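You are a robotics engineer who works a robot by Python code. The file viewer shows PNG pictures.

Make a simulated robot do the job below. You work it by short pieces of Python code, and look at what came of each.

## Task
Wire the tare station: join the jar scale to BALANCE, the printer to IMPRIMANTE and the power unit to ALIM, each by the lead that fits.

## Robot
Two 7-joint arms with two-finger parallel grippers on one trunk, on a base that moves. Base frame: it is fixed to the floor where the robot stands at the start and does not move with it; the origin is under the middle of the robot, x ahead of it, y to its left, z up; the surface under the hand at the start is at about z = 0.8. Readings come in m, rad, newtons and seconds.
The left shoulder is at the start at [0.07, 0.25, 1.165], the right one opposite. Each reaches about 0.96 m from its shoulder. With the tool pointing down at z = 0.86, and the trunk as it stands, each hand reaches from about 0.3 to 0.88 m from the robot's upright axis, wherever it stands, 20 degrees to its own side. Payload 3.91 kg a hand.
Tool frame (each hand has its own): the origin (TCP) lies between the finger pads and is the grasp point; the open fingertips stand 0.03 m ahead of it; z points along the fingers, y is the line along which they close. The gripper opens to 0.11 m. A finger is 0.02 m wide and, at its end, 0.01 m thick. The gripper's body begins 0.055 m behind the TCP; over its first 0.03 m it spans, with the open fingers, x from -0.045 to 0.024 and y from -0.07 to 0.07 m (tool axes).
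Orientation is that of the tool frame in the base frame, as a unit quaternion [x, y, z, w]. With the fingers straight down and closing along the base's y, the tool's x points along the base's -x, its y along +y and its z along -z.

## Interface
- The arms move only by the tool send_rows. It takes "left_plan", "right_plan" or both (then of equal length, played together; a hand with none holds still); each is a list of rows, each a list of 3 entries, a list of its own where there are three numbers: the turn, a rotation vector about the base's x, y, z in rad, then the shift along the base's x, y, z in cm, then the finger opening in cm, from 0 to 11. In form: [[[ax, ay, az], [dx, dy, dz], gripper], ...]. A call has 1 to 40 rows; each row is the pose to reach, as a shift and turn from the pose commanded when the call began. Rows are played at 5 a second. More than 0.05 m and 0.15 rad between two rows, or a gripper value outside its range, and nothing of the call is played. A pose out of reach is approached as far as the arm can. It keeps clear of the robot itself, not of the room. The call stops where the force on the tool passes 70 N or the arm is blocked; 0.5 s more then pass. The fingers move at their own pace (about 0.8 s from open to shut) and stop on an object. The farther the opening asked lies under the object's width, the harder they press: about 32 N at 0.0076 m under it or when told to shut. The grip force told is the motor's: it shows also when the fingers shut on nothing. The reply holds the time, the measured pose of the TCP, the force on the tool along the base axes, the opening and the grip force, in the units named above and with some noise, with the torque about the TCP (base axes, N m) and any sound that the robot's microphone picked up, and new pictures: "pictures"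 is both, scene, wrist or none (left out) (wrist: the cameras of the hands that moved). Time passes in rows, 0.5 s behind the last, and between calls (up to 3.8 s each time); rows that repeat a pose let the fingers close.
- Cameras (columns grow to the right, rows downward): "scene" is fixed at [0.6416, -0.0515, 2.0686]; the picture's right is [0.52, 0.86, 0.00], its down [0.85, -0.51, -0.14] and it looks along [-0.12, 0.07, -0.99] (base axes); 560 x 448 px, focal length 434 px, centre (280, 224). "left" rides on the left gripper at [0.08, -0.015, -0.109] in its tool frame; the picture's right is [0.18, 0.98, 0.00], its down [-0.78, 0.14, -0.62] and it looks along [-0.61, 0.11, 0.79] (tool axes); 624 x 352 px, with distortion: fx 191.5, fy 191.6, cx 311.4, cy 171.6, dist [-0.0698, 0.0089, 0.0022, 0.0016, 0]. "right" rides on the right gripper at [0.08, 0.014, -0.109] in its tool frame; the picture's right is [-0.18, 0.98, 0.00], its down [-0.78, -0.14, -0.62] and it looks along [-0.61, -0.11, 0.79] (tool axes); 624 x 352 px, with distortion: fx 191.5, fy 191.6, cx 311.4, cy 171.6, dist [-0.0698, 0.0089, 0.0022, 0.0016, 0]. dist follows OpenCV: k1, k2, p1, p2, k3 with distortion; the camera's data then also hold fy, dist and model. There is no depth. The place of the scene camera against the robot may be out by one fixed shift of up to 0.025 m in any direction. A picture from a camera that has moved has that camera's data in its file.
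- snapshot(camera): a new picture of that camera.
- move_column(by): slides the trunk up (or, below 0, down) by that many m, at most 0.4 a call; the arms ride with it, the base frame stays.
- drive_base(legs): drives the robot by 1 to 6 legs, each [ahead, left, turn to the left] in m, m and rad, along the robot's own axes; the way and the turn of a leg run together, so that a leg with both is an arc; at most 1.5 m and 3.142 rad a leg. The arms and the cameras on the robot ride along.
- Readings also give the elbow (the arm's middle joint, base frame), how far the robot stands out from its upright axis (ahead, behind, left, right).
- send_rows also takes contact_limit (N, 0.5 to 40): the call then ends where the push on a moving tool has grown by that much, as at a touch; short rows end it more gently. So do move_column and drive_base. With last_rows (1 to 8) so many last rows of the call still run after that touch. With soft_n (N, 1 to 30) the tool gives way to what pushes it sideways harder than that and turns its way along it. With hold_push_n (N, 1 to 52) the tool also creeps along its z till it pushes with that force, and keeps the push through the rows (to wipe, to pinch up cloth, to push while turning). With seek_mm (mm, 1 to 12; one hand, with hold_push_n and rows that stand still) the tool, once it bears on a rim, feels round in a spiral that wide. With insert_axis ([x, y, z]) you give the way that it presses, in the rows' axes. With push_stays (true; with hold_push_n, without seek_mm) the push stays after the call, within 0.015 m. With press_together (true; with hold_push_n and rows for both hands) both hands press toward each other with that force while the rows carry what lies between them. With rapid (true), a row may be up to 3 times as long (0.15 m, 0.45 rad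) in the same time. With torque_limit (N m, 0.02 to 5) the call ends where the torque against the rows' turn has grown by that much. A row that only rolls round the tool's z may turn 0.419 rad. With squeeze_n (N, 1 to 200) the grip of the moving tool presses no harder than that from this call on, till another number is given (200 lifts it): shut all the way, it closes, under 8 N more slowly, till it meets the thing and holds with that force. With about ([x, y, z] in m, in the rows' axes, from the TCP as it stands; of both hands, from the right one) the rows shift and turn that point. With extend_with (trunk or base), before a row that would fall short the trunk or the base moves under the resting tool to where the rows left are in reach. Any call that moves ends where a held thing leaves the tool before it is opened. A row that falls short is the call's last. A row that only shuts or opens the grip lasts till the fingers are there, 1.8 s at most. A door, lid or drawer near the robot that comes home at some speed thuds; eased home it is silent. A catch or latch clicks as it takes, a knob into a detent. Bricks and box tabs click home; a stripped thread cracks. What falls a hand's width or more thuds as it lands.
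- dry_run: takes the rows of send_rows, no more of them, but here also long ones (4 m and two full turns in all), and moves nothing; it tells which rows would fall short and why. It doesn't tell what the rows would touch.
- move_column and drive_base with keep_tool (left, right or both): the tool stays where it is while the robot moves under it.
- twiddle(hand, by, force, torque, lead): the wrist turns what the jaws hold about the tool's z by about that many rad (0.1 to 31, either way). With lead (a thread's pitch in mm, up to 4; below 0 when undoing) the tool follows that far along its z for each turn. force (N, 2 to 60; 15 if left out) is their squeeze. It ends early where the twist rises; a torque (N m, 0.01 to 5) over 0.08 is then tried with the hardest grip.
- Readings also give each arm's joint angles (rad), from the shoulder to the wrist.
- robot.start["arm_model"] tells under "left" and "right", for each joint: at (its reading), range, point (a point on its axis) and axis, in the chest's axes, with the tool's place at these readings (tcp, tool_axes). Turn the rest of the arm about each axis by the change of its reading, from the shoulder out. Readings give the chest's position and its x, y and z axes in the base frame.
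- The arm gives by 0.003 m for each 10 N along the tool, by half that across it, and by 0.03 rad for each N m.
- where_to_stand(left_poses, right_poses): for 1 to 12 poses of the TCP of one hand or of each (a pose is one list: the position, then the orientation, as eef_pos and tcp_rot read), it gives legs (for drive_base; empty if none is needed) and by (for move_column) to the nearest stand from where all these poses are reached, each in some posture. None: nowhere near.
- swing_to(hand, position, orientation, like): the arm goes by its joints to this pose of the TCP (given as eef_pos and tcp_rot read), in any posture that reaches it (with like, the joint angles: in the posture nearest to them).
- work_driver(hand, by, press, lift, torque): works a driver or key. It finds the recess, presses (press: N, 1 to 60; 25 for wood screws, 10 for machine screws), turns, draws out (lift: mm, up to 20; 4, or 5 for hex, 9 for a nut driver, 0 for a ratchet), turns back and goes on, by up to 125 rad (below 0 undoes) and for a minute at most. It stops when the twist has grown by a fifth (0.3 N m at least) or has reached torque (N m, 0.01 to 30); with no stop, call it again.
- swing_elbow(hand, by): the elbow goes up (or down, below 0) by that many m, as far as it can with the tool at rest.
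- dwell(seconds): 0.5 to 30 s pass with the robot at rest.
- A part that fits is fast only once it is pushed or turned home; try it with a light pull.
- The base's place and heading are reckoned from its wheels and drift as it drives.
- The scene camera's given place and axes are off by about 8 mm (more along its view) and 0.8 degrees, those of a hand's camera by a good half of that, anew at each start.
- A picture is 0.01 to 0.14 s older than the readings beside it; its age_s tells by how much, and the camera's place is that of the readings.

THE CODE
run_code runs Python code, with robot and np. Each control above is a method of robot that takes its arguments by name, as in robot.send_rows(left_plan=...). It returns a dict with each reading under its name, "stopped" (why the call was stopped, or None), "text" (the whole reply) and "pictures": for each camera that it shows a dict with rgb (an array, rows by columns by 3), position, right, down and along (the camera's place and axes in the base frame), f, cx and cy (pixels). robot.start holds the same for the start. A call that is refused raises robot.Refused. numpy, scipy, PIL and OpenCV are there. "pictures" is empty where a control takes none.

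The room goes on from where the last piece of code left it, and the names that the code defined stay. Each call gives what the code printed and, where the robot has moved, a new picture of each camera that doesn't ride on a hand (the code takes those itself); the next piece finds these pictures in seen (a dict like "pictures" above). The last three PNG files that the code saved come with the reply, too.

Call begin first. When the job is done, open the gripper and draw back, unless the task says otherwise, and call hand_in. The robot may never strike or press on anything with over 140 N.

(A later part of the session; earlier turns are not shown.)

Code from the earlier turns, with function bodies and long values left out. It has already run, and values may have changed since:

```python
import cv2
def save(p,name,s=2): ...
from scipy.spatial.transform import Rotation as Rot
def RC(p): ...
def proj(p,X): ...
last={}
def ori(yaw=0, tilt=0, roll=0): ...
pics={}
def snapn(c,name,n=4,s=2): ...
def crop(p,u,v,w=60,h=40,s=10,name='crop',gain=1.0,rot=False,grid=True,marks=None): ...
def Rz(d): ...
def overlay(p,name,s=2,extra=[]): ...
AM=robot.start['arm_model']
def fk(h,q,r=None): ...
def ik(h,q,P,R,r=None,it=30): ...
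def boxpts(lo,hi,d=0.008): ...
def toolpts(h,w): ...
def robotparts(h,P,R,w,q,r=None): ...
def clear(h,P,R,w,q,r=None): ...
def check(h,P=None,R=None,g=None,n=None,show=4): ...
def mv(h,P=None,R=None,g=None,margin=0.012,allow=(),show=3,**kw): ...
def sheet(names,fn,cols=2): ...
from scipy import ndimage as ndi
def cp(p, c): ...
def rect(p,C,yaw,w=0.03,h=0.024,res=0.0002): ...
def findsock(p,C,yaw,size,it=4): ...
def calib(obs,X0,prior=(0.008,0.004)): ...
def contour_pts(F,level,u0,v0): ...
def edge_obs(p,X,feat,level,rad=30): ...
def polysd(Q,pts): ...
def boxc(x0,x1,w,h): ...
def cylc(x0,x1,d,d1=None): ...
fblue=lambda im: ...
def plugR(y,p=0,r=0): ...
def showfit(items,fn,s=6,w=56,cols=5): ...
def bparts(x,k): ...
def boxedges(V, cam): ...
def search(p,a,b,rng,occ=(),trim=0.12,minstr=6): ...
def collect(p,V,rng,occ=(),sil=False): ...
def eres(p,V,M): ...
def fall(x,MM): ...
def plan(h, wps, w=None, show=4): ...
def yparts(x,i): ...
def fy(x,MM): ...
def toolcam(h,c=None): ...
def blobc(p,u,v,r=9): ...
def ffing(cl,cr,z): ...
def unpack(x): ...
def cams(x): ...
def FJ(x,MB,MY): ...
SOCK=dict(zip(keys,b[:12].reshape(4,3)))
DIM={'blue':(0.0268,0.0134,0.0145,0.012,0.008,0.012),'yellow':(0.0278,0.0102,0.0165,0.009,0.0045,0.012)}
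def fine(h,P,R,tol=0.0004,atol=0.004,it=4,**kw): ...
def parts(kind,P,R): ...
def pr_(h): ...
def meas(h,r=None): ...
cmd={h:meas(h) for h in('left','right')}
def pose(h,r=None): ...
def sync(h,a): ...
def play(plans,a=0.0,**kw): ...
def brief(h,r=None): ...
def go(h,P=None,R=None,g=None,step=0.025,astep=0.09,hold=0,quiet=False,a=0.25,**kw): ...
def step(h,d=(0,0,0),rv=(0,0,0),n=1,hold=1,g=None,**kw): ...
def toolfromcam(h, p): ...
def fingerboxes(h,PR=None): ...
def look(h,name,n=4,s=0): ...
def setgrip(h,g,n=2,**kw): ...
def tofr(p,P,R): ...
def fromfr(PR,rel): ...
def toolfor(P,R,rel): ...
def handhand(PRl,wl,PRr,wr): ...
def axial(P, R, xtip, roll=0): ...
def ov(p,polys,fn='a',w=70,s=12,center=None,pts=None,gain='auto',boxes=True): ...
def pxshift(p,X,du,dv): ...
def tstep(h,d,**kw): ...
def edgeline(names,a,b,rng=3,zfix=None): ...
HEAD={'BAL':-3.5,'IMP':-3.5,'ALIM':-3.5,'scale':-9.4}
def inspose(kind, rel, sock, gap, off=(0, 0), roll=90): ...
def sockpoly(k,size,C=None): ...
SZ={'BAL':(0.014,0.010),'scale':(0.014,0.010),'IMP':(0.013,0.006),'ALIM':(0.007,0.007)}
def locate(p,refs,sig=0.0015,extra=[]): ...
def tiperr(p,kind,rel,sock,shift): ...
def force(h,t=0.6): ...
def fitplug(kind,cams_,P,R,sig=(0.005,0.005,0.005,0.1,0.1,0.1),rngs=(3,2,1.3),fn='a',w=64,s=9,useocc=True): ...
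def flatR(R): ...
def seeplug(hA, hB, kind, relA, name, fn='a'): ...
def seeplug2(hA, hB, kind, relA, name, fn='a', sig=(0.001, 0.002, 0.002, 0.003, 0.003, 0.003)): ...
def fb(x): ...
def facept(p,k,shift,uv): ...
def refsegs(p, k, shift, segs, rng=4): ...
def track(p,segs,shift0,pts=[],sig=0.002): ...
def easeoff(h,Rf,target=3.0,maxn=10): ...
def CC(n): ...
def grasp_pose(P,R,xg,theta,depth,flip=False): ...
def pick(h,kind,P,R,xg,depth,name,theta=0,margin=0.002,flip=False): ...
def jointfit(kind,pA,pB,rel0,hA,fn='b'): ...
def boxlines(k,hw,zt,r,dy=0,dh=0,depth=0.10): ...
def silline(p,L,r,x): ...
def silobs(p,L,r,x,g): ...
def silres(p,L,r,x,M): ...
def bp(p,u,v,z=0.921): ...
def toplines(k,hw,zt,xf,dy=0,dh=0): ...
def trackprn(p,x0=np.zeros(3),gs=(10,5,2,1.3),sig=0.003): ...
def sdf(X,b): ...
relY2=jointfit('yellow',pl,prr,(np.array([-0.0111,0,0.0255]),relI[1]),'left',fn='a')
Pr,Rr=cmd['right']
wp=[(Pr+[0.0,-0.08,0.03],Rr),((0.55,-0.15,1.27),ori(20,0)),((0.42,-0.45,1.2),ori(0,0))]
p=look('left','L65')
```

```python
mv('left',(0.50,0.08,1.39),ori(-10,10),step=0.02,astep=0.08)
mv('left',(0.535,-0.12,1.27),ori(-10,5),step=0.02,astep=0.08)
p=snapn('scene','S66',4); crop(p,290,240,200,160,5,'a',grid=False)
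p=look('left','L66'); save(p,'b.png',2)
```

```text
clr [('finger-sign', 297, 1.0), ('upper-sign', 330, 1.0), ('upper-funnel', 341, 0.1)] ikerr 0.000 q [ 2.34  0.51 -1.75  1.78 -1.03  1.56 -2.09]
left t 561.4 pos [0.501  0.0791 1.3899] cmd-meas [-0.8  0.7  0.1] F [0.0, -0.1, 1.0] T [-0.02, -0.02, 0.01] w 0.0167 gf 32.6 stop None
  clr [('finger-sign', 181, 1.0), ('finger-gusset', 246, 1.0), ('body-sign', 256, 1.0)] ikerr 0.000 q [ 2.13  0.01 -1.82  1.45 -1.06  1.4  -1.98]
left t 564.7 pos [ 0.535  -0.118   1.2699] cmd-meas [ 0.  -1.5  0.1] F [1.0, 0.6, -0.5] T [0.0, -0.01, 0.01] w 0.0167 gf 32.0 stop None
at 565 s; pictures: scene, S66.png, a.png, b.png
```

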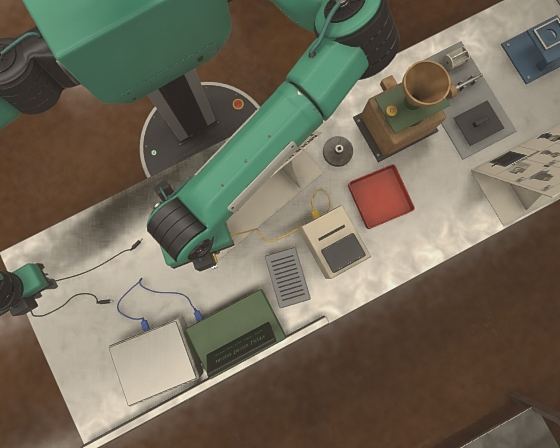

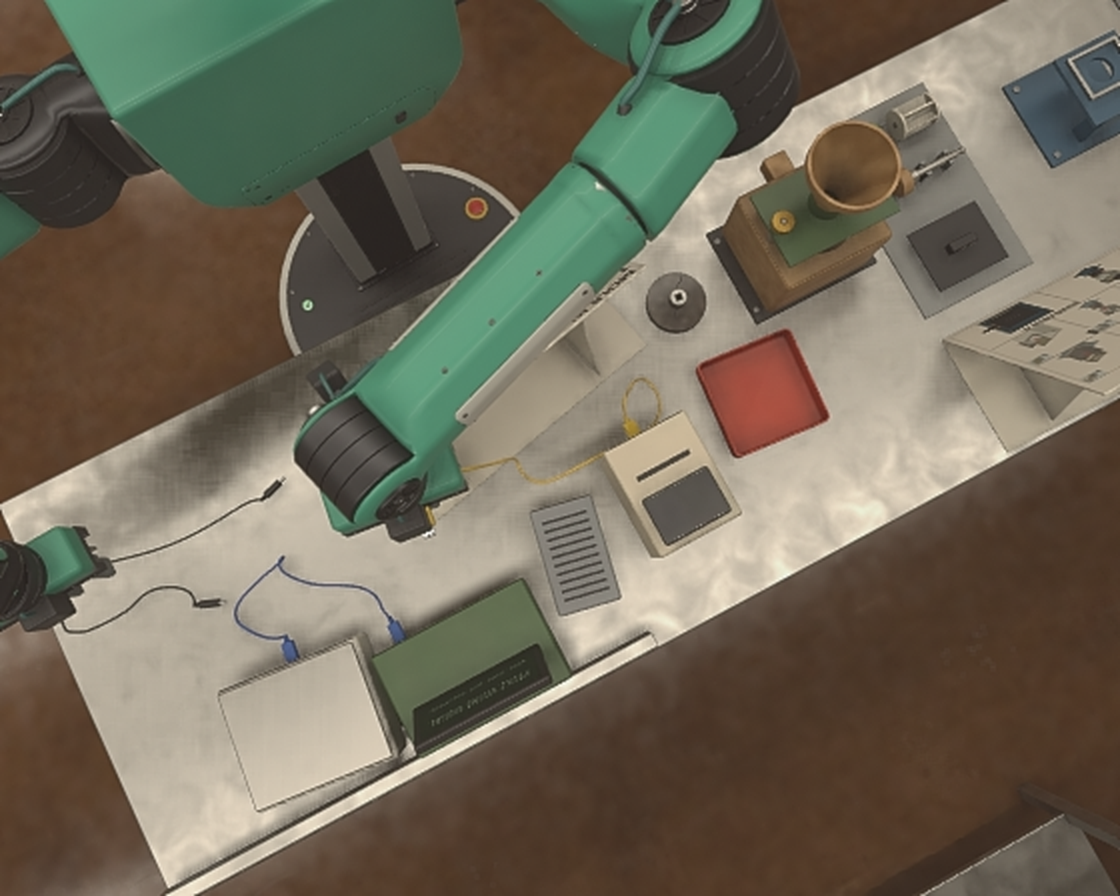

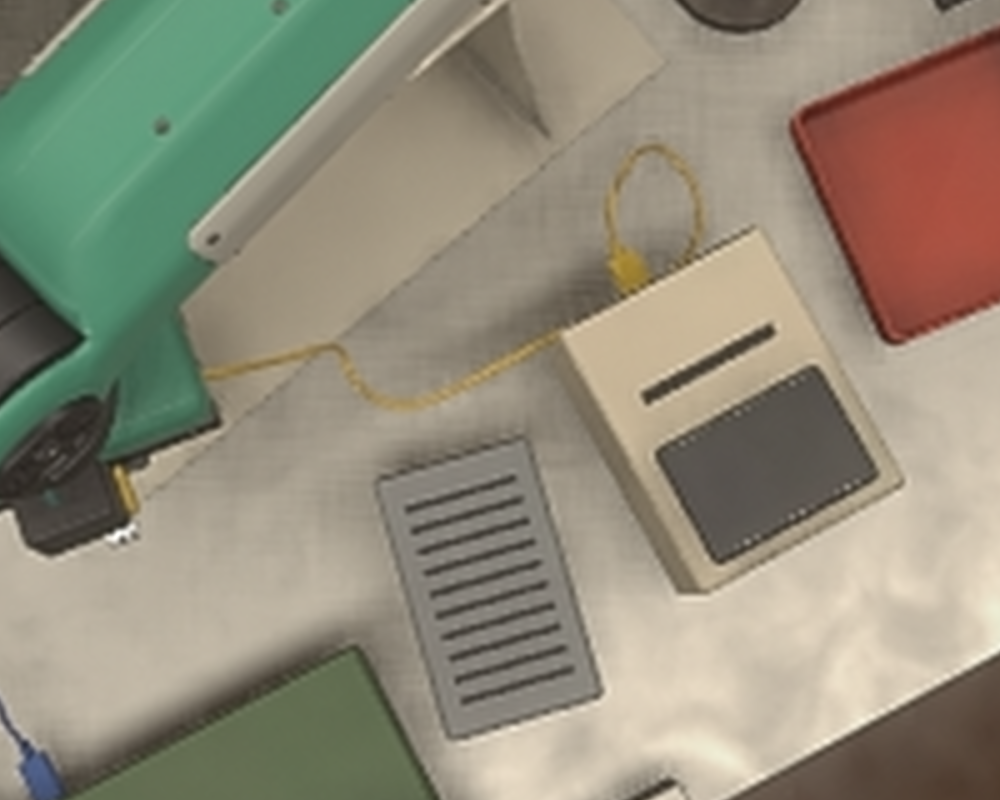

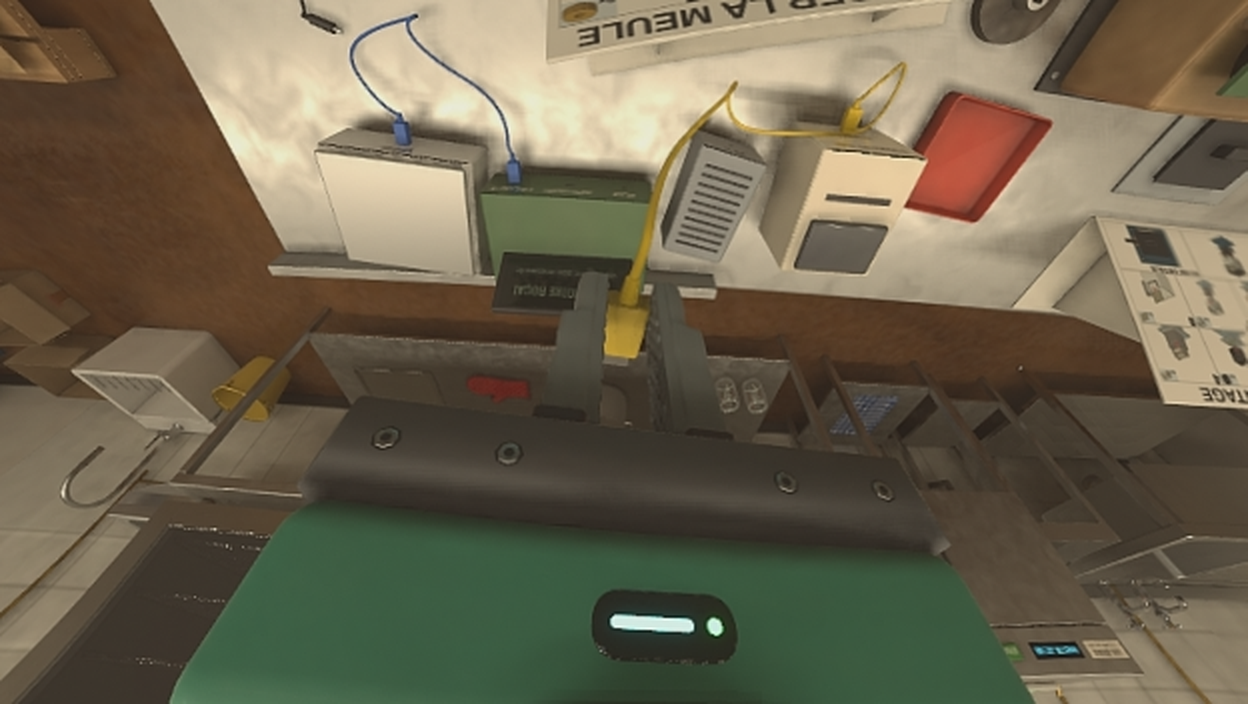

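```python
TI=inspose('yellow',relY2,'IMP',0.014,off=(0,-0.002)); print(TI[0])
wp=[((0.56,-0.22,1.16),ori(5,0)),((0.59,-0.225,1.06),ori(15,0)),((0.59,-0.215,0.93),ori(15,3)),((0.586,-0.2,0.89),TI[1]),TI]
plan('left',wp)
for P,R in wp[:3]: mv('left',P,R,step=0.018,astep=0.08,margin=0.015)
p=look('left','L67'); save(p,'b.png',2)
```

```text
[ 0.5876 -0.1969  0.8636]
[ 0.56 -0.22  1.16] [('finger-sign', 102, 1.0), ('body-sign', 160, 1.0), ('finger-disp', 188, 1.0), ('cam-sign', 197, 1.0)] e0.000 [ 1.93 -0.28 -1.93  1.09 -1.04  1.36 -1.81]
[ 0.59  -0.225  1.06 ] [('body-sign', 91, 1.0), ('finger-sign', 94, 0.4), ('finger-disp', 108, 1.0), ('cam-sign', 118, 1.0)] e0.000 [ 1.77 -0.35 -2.05  0.94 -1.08  1.26 -1.71]
[ 0.59  -0.215  0.93 ] [('finger-term', 40, 1.0), ('cam-sign', 65, 1.0), ('wrist-sign', 67, 1.0), ('body-sign', 70, 1.0)] e0.000 [ 1.57 -0.39 -2.2   0.89 -1.2   1.09 -1.68]
[ 0.586 -0.2    0.89 ] [('cam-sign', 19, 1.0), ('finger-term', 37, 0.3), ('wrist-sign', 39, 1.0), ('fore-sign', 43, 1.0)] e0.000 [ 1.53 -0.36 -2.23  0.95 -1.29  1.   -1.94]
[ 0.5876 -0.1969  0.8636] [('cam-sign', 23, 0.3), ('finger-table', 33, 1.0), ('fore-sign', 35, 1.0), ('wrist-sign', 39, 0.3)] e0.000 [ 1.47 -0.36 -2.26  0.9  -1.3   0.98 -1.96]
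  clr [('finger-sign', 102, 1.0), ('body-sign', 160, 1.0), ('finger-disp', 188, 1.0)] ikerr 0.000 q [ 1.93 -0.28 -1.93  1.09 -1.04  1.36 -1.81]
left t 567.7 pos [ 0.5598 -0.2206  1.1599] cmd-meas [0.2 0.4 0.1] F [-0.4, 0.1, -0.3] T [-0.02, -0.03, 0.0] w 0.0167 gf 32.0 stop None
  clr [('body-sign', 91, 1.0), ('finger-sign', 94, 0.4), ('finger-disp', 108, 1.0)] ikerr 0.000 q [ 1.77 -0.35 -2.04  0.94 -1.09  1.26 -1.71]
left t 569.4 pos [ 0.5901 -0.224   1.0596] cmd-meas [-0.1 -0.8  0.3] F [-0.3, 0.1, -0.2] T [-0.01, -0.01, 0.0] w 0.0167 gf 32.0 stop None
  clr [('finger-term', 40, 1.0), ('cam-sign', 65, 1.0), ('wrist-sign', 67, 1.0)] ikerr 0.000 q [ 1.57 -0.38 -2.18  0.9  -1.22  1.1  -1.67]
left t 572.2 pos [ 0.5904 -0.2145  0.9301] cmd-meas [-0.3 -0.4 -0.1] F [0.2, 0.1, -0.1] T [0.0, -0.02, 0.01] w 0.0167 gf 31.8 stop None
at 573 s; pictures: scene, b.png
```

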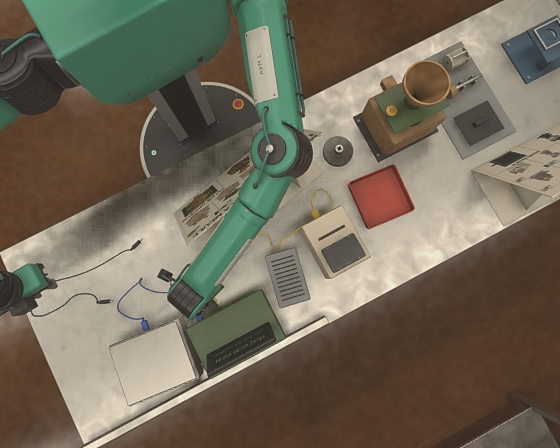

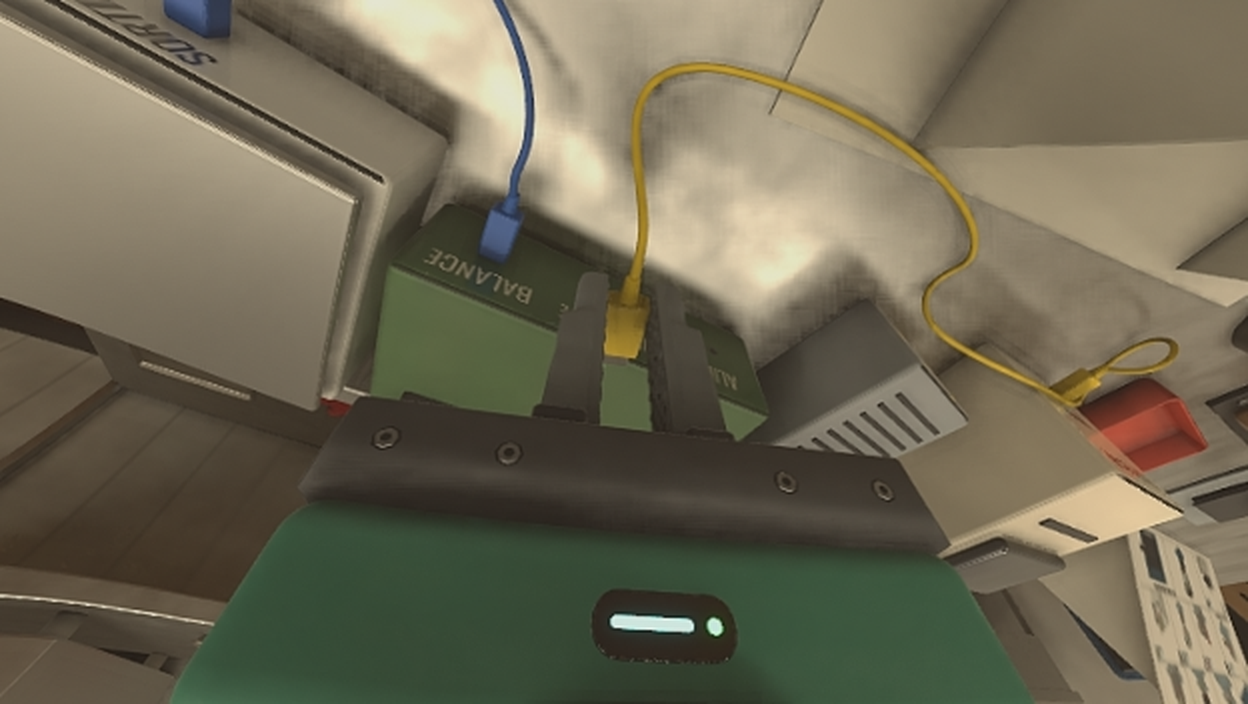

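```python
mv('left',(0.589,-0.2,0.885),TI[1],step=0.008,astep=0.05,margin=0.015,contact_limit=8)
mv('left',*TI,step=0.006,margin=0.015,contact_limit=6)
p=look('left','L68'); save(p,'b.png',2)
sh=np.array([-0.0008,-0.0013,-0.0006])
P_,R_=fromfr(p['tool'],relY2); pa=parts('yellow',P_,R_)
ov(p,[pa[0],pa[2],sockpoly('IMP',SZ['IMP'])+sh,sockpoly('ALIM',SZ['ALIM'])+sh],'a',w=110,s=9,center=SOCK['IMP']+[0,0.02,0])
tiperr(p,'yellow',relY2,'IMP',sh)
```

```text
clr [('cam-sign', 23, 1.0), ('finger-term', 35, 0.5), ('wrist-sign', 42, 1.0)] ikerr 0.000 q [ 1.44 -0.31 -2.07  0.93 -1.48  1.09 -1.93]
left t 575.1 pos [ 0.5874 -0.2     0.8838] cmd-meas [1.2 0.  0.9] F [0.3, -0.8, 0.0] T [0.01, 0.02, 0.05] w 0.0167 gf 31.7 stop None
  clr [('cam-sign', 27, 0.5), ('finger-table', 33, 1.0), ('fore-sign', 34, 1.0)] ikerr 0.000 q [ 1.4  -0.31 -2.09  0.91 -1.5   1.07 -1.94]
left t 576.4 pos [ 0.5885 -0.1977  0.8637] cmd-meas [-0.7  0.6 -0.1] F [1.2, -0.2, -0.2] T [0.0, -0.02, 0.03] w 0.0167 gf 32.2 stop None
 tip vs socket mm (fwd,left,up) [-12.3  -0.   -1.1] axis [ 1.     0.004 -0.002] wide [ 0.004 -1.    -0.003]
at 577 s; pictures: scene, b.png, a.png
```

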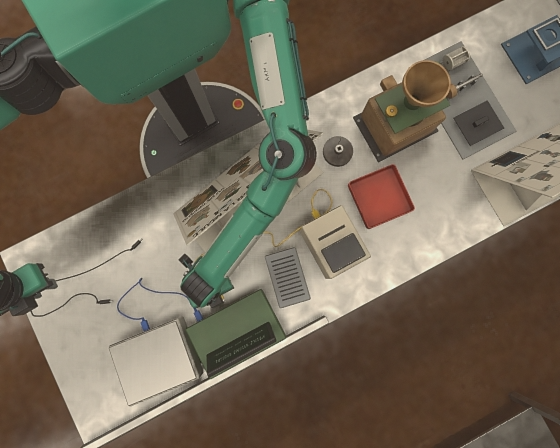

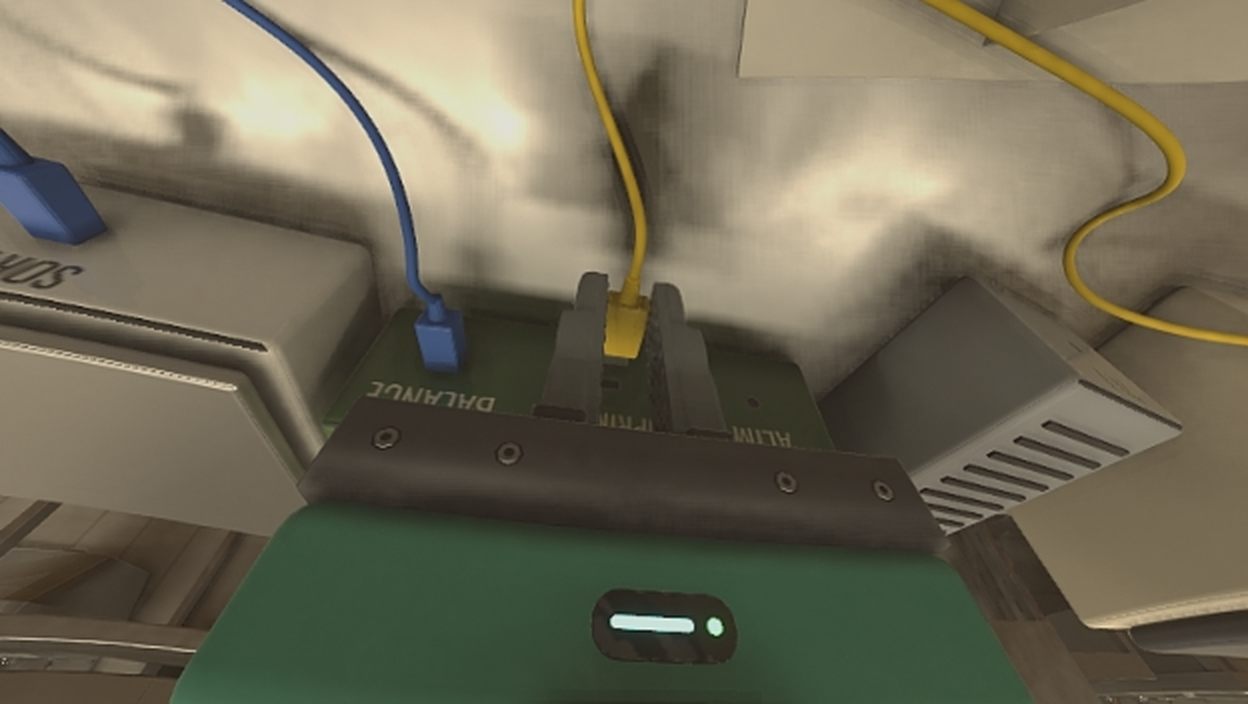

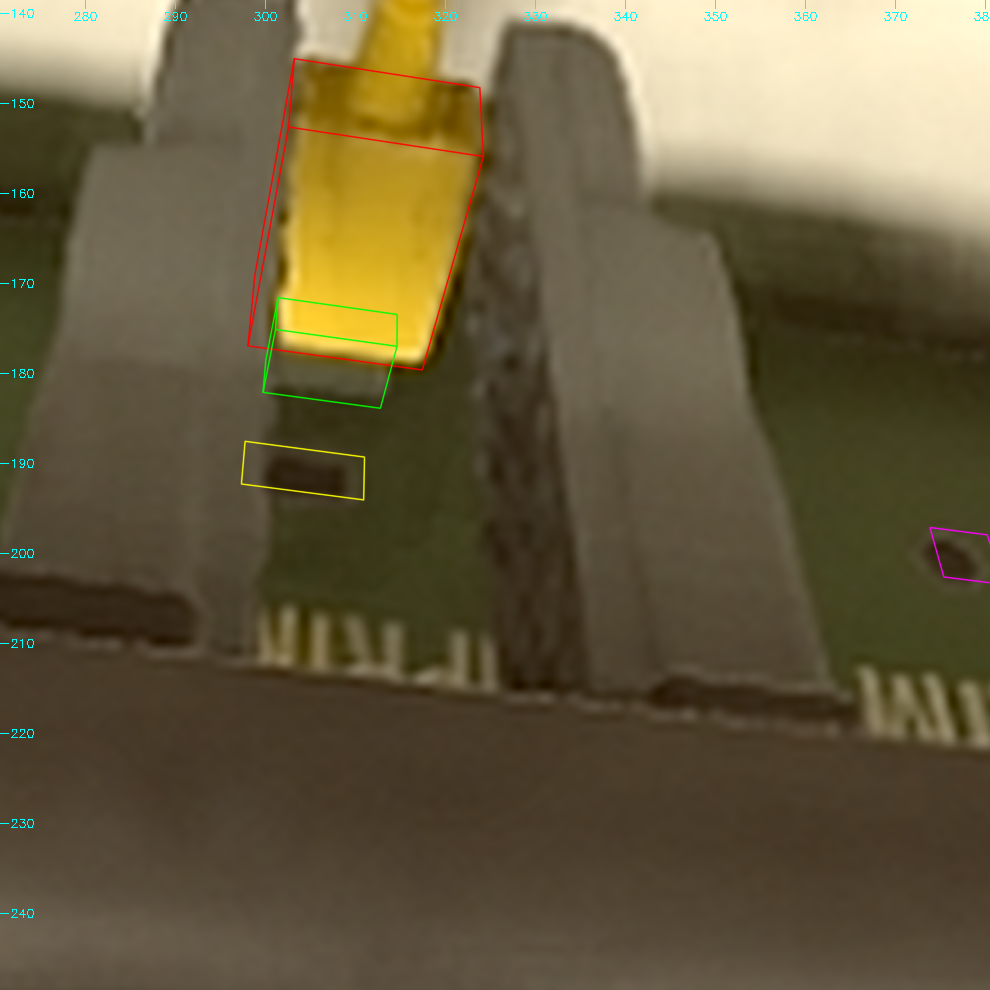

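```python
Rf=Rz(HEAD['IMP'])
step('left',Rf.apply([0,-0.008,0]),n=3,contact_limit=5)
p=look('left','L69',n=6)
for k in ('IMP','ALIM'): print(k,findsock(p,SOCK[k]+sh+[0,-0.002,0],HEAD[k],SZ[k])[:2])
O=[(SOCK[k],findsock(p,SOCK[k]+sh+[0,-0.002,0],HEAD[k],SZ[k])[0]) for k in ('IMP','ALIM')]
sh69=locate(p,[],sig=0.003,extra=O)
P_,R_=fromfr(p['tool'],relY2); pa=parts('yellow',P_,R_)
ov(p,[pa[0],pa[2],sockpoly('IMP',SZ['IMP'])+sh69,sockpoly('ALIM',SZ['ALIM'])+sh69],'a',w=120,s=8,center=SOCK['IMP']+[0,0.03,0])
tiperr(p,'yellow',relY2,'IMP',sh69)
```

```text
IMP (array([307.8322, 191.2936]), (np.float64(14.118310953714415), np.float64(7.8933563767361425)))
ALIM (array([382.384 , 201.1973]), (np.float64(4.926883859897642), np.float64(4.528057143393467)))
 world shift mm [-3.1 -4.5  1.7] res px [ 0.04  0.15 -0.02 -0.15]
 tip vs socket mm (fwd,left,up) [-10.1  -3.2  -3.2] axis [ 1.     0.001 -0.   ] wide [ 0.001 -1.    -0.   ]
at 578 s; pictures: scene, a.png
```

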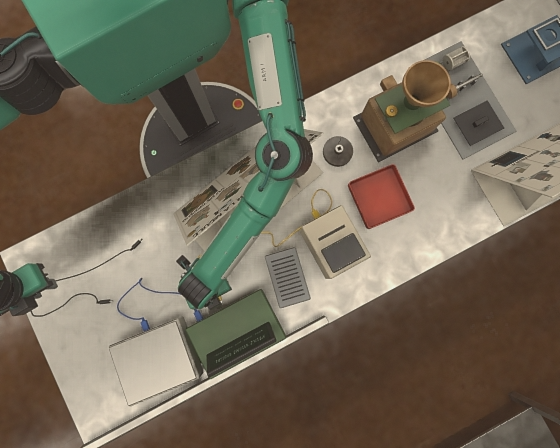

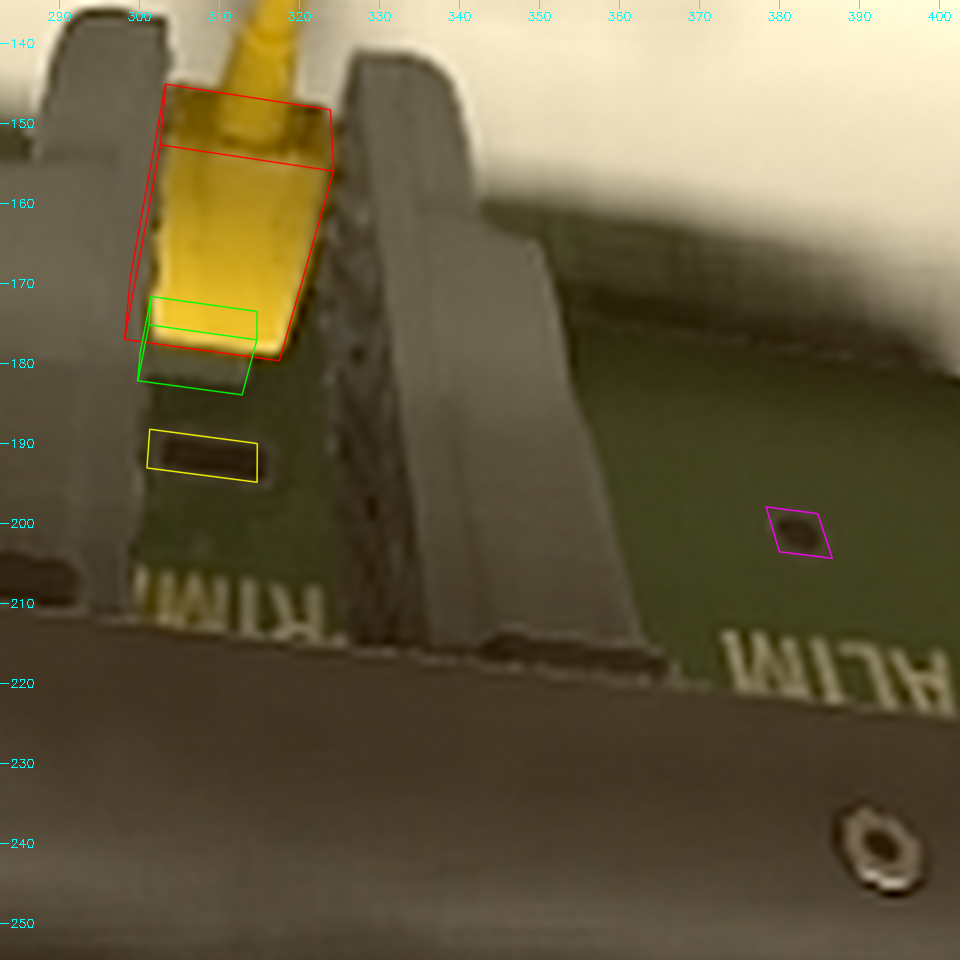

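```python
def blob(p,u,v,w,h,it=3):
    # dark blob centroid on a locally flat background
    img=np.asarray(p['rgb'],np.float32)[...,1]
    for _ in range(it):
        U,V=np.meshgrid(np.arange(u-w/2,u+w/2+1e-6,0.125),np.arange(v-h/2,v+h/2+1e-6,0.125))
        g=cv2.remap(img,U.astype(np.float32),V.astype(np.float32),cv2.INTER_CUBIC)
        bg=np.percentile(g,70); d=bg-g; mx=np.percentile(d,97); wg=np.clip((d/mx-0.3)/0.4,0,1)
        lab,n=ndi.label(wg>0); wg=wg*(lab==1+np.argmax(ndi.sum(wg,lab,range(1,n+1))))
        u=(wg*U).sum()/wg.sum(); v=(wg*V).sum()/wg.sum()
    print(' blob',round(u,2),round(v,2),'size',np.sqrt(12*(wg*(U-u)**2).sum()/wg.sum()).round(1),np.sqrt(12*(wg*(V-v)**2).sum()/wg.sum()).round(1))
    return np.array([u,v])
uI=blob(p,309.3,191.8,16,10); uA=blob(p,382.4,201.2,12,10)
sh69=locate(p,[],sig=0.003,extra=[(SOCK['IMP'],uI),(SOCK['ALIM'],uA)])
tiperr(p,'yellow',relY2,'IMP',sh69)
Pb_=SOCK['BAL']+sh69+Rf.apply([-DIM['blue'][0]/2,0,0])
Pb2,Rb2=fitplug('blue',[p],Pb_,Rf*Rot.from_euler('x',90,degrees=True),sig=(0.003,0.003,0.003,0.003,0.003,0.003),fn='b',useocc=False)
print(Rf.inv().apply(Pb2-Pb_)*1000)
P_,R_=fromfr(p['tool'],relY2); pa=parts('yellow',P_,R_)
ov(p,[pa[0],pa[2],sockpoly('IMP',SZ['IMP'])+sh69,sockpoly('ALIM',SZ['ALIM'])+sh69,parts('blue',Pb_,Rf*Rot.from_euler('x',90,degrees=True))[0]],'a',w=200,s=6,center=SOCK['IMP'])
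```

```text
blob 309.46 191.87 size 12.5 3.9
 blob 382.4 201.22 size 4.7 3.6
 world shift mm [-0.1 -2.7 -0.6] res px [ 0.01 -0.02 -0.    0.02]
 tip vs socket mm (fwd,left,up) [-13.   -5.2  -1. ] axis [ 1.     0.001 -0.   ] wide [ 0.001 -1.    -0.   ]
fit d(mm) [-1.2 -0.2 -0.2] rot [ 0.    -0.     0.001] n [81] rms px 0.26
[-1.1736  0.2238 -0.1543]
at 578 s; pictures: b.png, a.png
```

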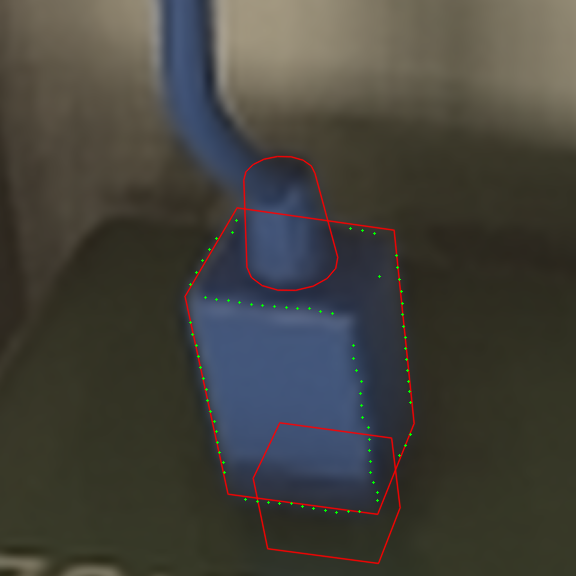

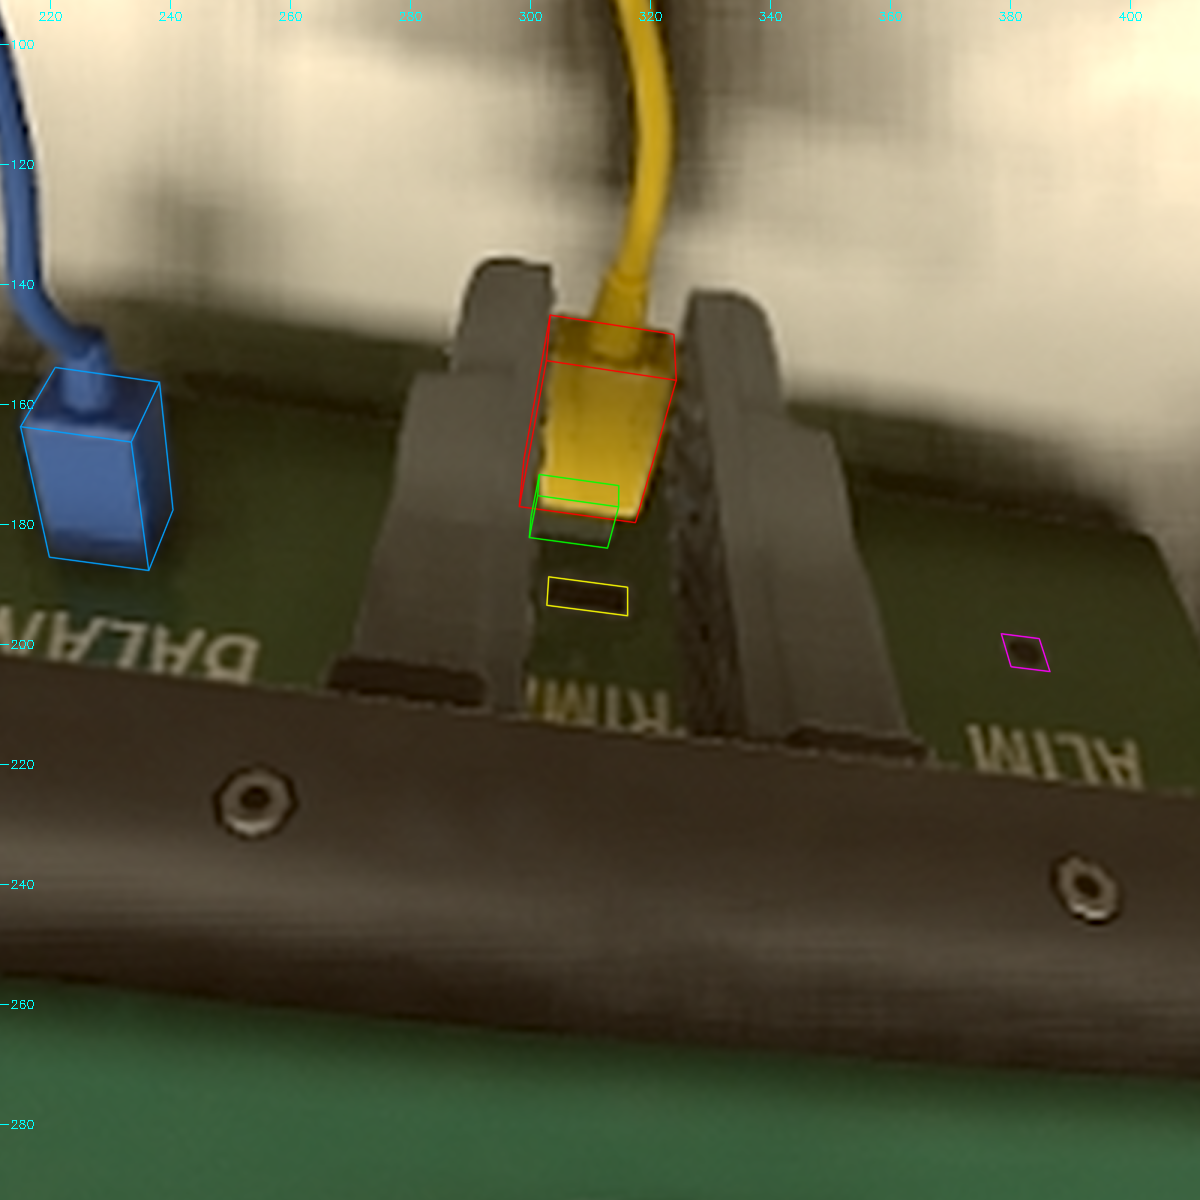

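```python
step('left',Rf.apply([0.008,0.0052,0.0010]),n=4,contact_limit=4); brief('left')
p=look('left','L70',n=6)
u0=proj(p,SOCK['ALIM']+sh69)[0]; uA=blob(p,*u0,12,10)
Rb_=Rf*Rot.from_euler('x',90,degrees=True)
Pb3,_=fitplug('blue',[p],Pb2,Rb_,sig=(0.002,0.002,0.002,0.003,0.003,0.003),fn=None,useocc=False)
sh70=locate(p,[],sig=0.002,extra=[(Pb2-sh69,proj(p,Pb3)[0]),(SOCK['ALIM'],uA)])
e=tiperr(p,'yellow',relY2,'IMP',sh70)
P_,R_=fromfr(p['tool'],relY2); pa=parts('yellow',P_,R_)
ov(p,[pa[0],pa[2],sockpoly('IMP',SZ['IMP'])+sh70],'a',w=50,s=16,center=SOCK['IMP']+[-0.01,0,0])
```

```text
left t 579.5 pos [ 0.5943 -0.2     0.8651] cmd-meas [ 1.3 -0.4 -0.5] F [-0.4, -0.3, -0.1] T [-0.01, -0.02, 0.05] w 0.0167 gf 32.0 stop None
 blob 380.94 195.25 size 4.7 3.9
fit d(mm) [ 0.2  0.2 -0.3] rot [-0. -0.  0.] n [84] rms px 0.27
 world shift mm [-0.6 -2.1  0.2] res px [ 0.05 -0.15 -0.03  0.18]
 tip vs socket mm (fwd,left,up) [-5.3 -0.3 -0.3] axis [ 1.     0.004 -0.002] wide [ 0.004 -1.    -0.001]
at 580 s; pictures: scene, a.png
```

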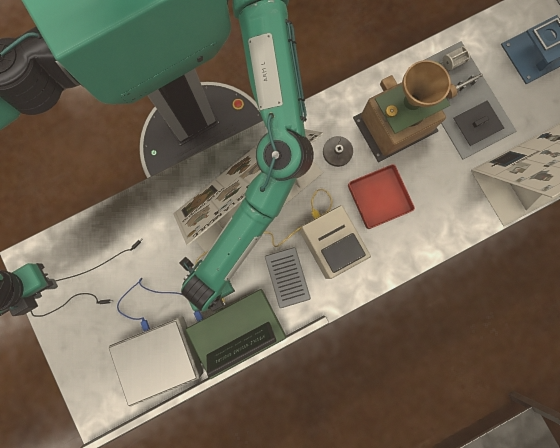

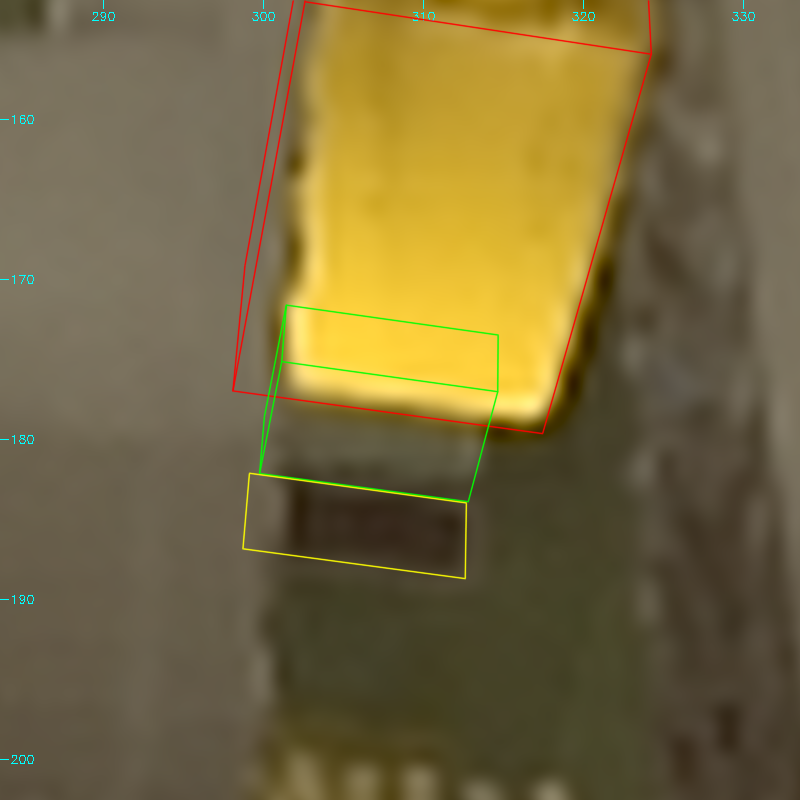

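```python
def report(h,Rf):
    F,Tq=force(h); print('  F(fwd,left,up)',Rf.inv().apply(F).round(1),'T',Rf.inv().apply(Tq).round(2)); return Rf.inv().apply(F)
def lookIMP(name,shp):
    p=look('left',name,n=6)
    u0=proj(p,SOCK['ALIM']+shp)[0]; uA=blob(p,*u0,12,10)
    Pb3,_=fitplug('blue',[p],Pb2,Rb_,sig=(0.002,0.002,0.002,0.003,0.003,0.003),fn=None,useocc=False)
    s_=locate(p,[],sig=0.002,extra=[(Pb2-sh69,proj(p,Pb3)[0]),(SOCK['ALIM'],uA)])
    e=tiperr(p,'yellow',relY2,'IMP',s_)
    P_,R_=fromfr(p['tool'],relY2); pa=parts('yellow',P_,R_)
    ov(p,[pa[0],pa[2],sockpoly('IMP',SZ['IMP'])+s_],'a',w=60,s=13,center=SOCK['IMP']+[-0.01,0,0])
    return s_,e
step('left',Rf.apply([0.001,0.0003,0.0003]),n=1,contact_limit=4)
step('left',Rf.apply([0.008,0,0]),n=8,contact_limit=4); brief('left'); report('left',Rf)
sh71,e=lookIMP('L71',sh70)
```

```text
left t 583.2 pos [ 0.6033 -0.2008  0.8657] cmd-meas [0. 0. 0.] F [1.5, 0.8, -0.1] T [0.03, -0.03, 0.04] w 0.0167 gf 32.4 stop stopped in row 9 (left hand): the force on the tool changed by as much as was asked; the commanded pose now lies on the row's line, as far along as the tool got
  F(fwd,left,up) [ 0.9  0.8 -0.3] T [-0.05 -0.05  0.03]
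 blob 384.14 190.69 size 4.8 3.7
fit d(mm) [ 1.2  0.8 -0.7] rot [-0.  0.  0.] n [85] rms px 0.27
 world shift mm [ 0.8 -1.9  0.5] res px [ 0.03 -0.13 -0.02  0.14]
 tip vs socket mm (fwd,left,up) [ 1.5 -0.7 -0.3] axis [ 1.     0.005 -0.006] wide [ 0.005 -1.    -0.005]
at 584 s; pictures: scene, a.png
```

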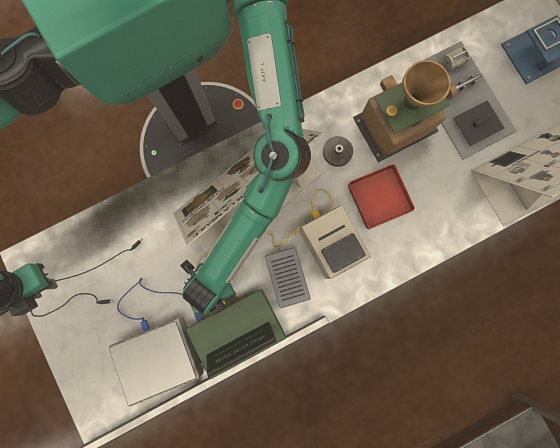

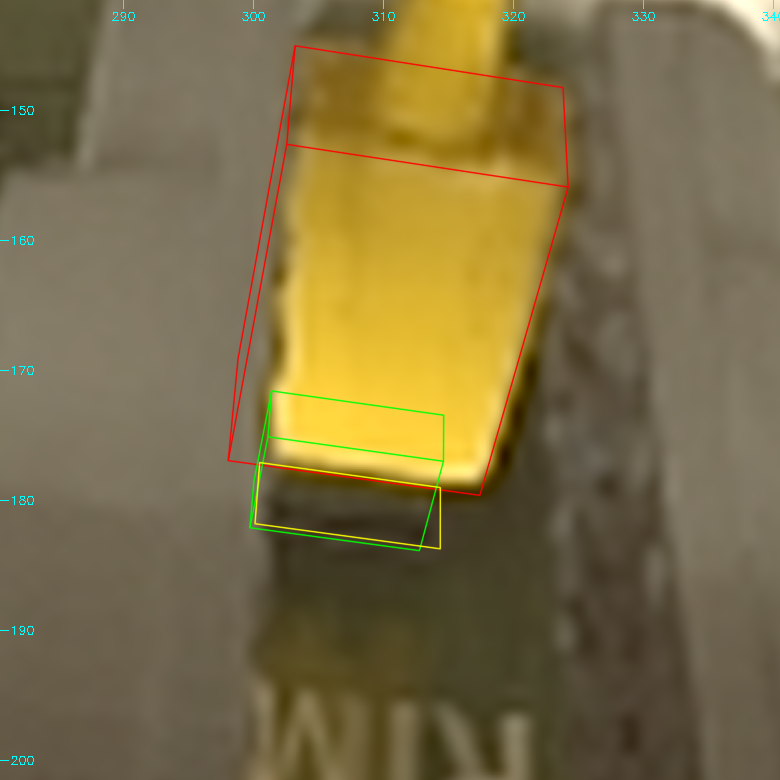

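```python
step('left',Rf.apply([0.005,0.0004,0.0001]),n=5,contact_limit=8); brief('left'); report('left',Rf)
sh72,e=lookIMP('L72',sh71)
```

```text
left t 586.1 pos [ 0.6045 -0.2005  0.8667] cmd-meas [0. 0. 0.] F [1.5, 1.0, 0.2] T [0.01, -0.01, 0.0] w 0.0167 gf 31.9 stop stopped in row 6 (left hand): the force on the tool changed by as much as was asked; the commanded pose now lies on the row's line, as far along as the tool got
  F(fwd,left,up) [ 0.9  0.3 -0.4] T [ 0.   -0.05  0.04]
 blob 384.57 189.1 size 5.0 3.6
fit d(mm) [-0.3 -0.2  0.1] rot [0. 0. 0.] n [86] rms px 0.26
 world shift mm [-1.1 -2.3 -0.1] res px [ 0.04 -0.1  -0.02  0.12]
 tip vs socket mm (fwd,left,up) [ 3.5 -0.2 -0.4] axis [ 1.     0.004 -0.018] wide [ 0.004 -1.    -0.007]
at 587 s; pictures: scene, a.png
```

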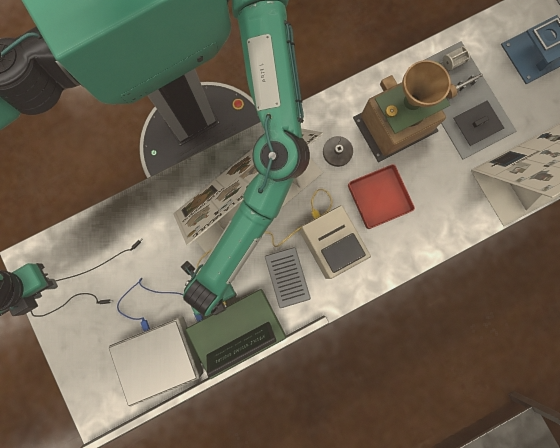

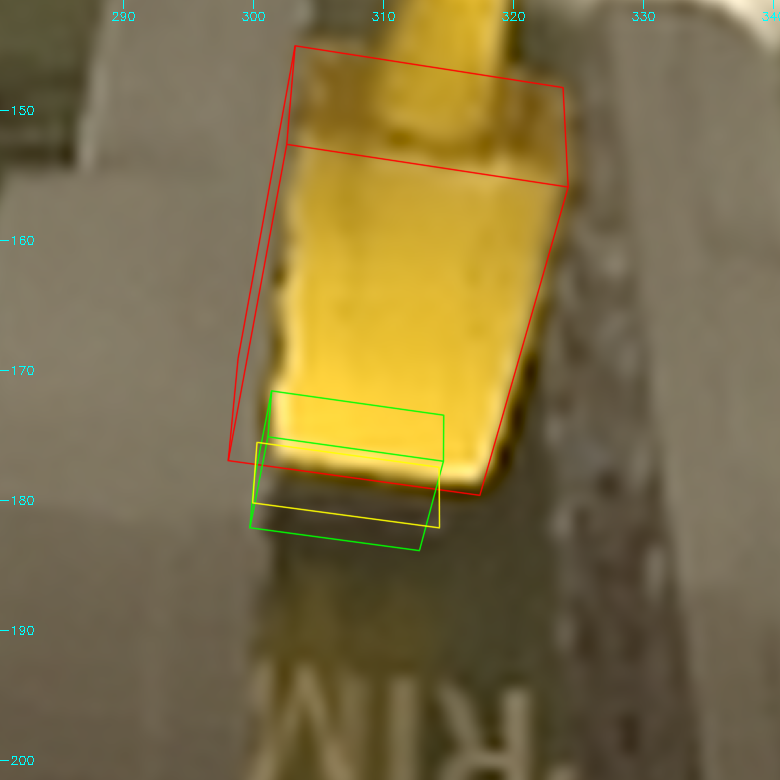

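```python
def straighten(h,kind,rel,Rwant,Rnow,**kw):
    L,W,H,tl,tw,th=DIM[kind]; P,R=cmd[h]
    tipv=R.apply(rel[0]+rel[1].apply([L/2+tl,0,0])); dR=Rwant*Rnow.inv()
    return step(h,tipv-dR.apply(tipv),rv=dR.as_rotvec(),n=2,**kw)
straighten('left','yellow',relY2,TI[1],pics['L72c']['tool'][1]); report('left',Rf)
step('left',Rf.apply([0.009,0,0]),n=9,contact_limit=16); brief('left'); report('left',Rf)
sh73,e=lookIMP('L73',sh72)
```

```text
F(fwd,left,up) [1.6 1.6 0.4] T [ 0.01 -0.05  0.05]
left t 591.1 pos [ 0.6089 -0.2012  0.8657] cmd-meas [0. 0. 0.] F [2.6, 2.7, -0.2] T [0.06, 0.0, 0.05] w 0.0167 gf 31.9 stop stopped in row 10 (left hand): the force on the tool changed by as much as was asked; the commanded pose now lies on the row's line, as far along as the tool got
  F(fwd,left,up) [2.5 3.3 0.7] T [ 0.09 -0.09  0.08]
 blob 386.48 186.14 size 5.0 3.7
fit d(mm) [ 0.1 -0.7  0.5] rot [0. 0. 0.] n [89] rms px 0.27
 world shift mm [-0.3 -3.1 -1.2] res px [ 0.04 -0.16 -0.02  0.2 ]
 tip vs socket mm (fwd,left,up) [ 7.6 -0.2 -0.3] axis [ 1.     0.003 -0.008] wide [ 0.003 -1.    -0.006]
at 592 s; pictures: scene, a.png
```

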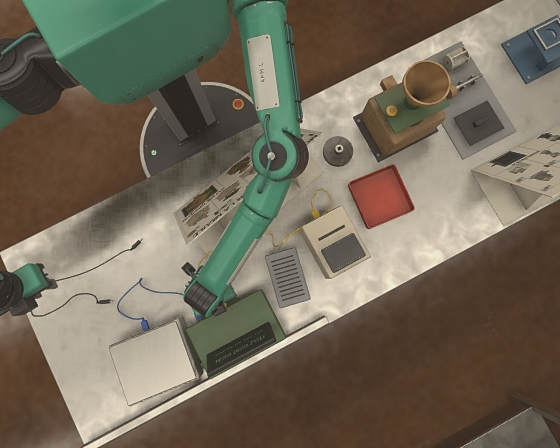

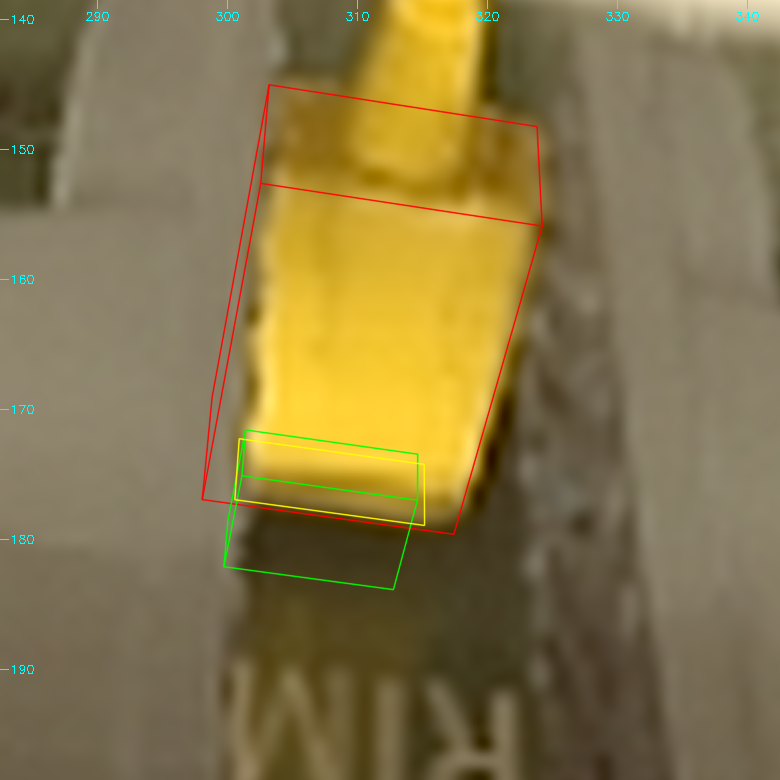

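```python
straighten('left','yellow',relY2,TI[1],pics['L73c']['tool'][1])
step('left',Rf.apply([0.0006,0.0004,0]),n=1); report('left',Rf)
r=step('left',Rf.apply([0.009,0,0]),n=9,contact_limit=20); print(r['text']); report('left',Rf); print([l for l in last['text'].split('\n') if 'heard' in l])
sh74,e=lookIMP('L74',sh73)
```

```text
F(fwd,left,up) [1.5 1.5 3.3] T [ 0.06 -0.12  0.06]
time_s: 596.1
left_eef_pos: [0.6114, -0.2011, 0.8662]
left_tcp_rot: [0.032, 0.999, 0.0, 0.037]
left_wrist_force: [-15.1, 5.8, 6.7]
left_wrist_torque: [0.12, 0.13, 0.2]
left_width: 0.0167
left_gripper_force: 31.9
left_joint angles: [1.342, -0.337, -2.005, 0.759, -1.532, 1.134, -2.053]
left_elbow: [0.4306, 0.1016, 1.1978]
right_eef_pos: [0.418, -0.4494, 1.2003]
right_tcp_rot: [0.001, 1.0, 0.001, 0.0]
right_wrist_force: [-1.0, 0.3, -0.7]
right_wrist_torque: [-0.03, -0.03, 0.0]
right_width: 0.0257
right_gripper_force: 0.0
right_joint angles: [1.716, 1.497, -1.426, 2.124, 1.735, -1.81, 0.646]
right_elbow: [0.1176, -0.6476, 1.3013]
left joints allow a turn about the tool's z of: [0.873, -5.061]
trunk travel left (down, up): [-0.726, 0.214]
robot x, y, heading: [-0.0028, 0.0015, -0.003]
stands out: [0.654, 0.29, 0.324, 0.723]
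chest position: [0.0013, -0.0027, 1.292]
chest axes: [[1.0, 0.0, -0.001], [0.0, 1.0, 0.0017], [0.001, -0.0017, 1.0]]
heard: snap
stops so far: 1, the hardest at 94 N
  F(fwd,left,up) [-16.1   6.2   5.5] T [0.12 0.24 0.23]
[]
 blob 387.7 185.03 size 5.1 3.8
fit d(mm) [0.8 0.8 0. ] rot [ 0.    -0.     0.001] n [92] rms px 0.3
 world shift mm [ 0.2 -2.4  0.8] res px [ 0.05 -0.15 -0.03  0.17]
 tip vs socket mm (fwd,left,up) [ 9.4 -0.3 -0.4] axis [ 1.    -0.002 -0.016] wide [-0.002 -1.    -0.   ]
at 597 s; pictures: scene, a.png
```

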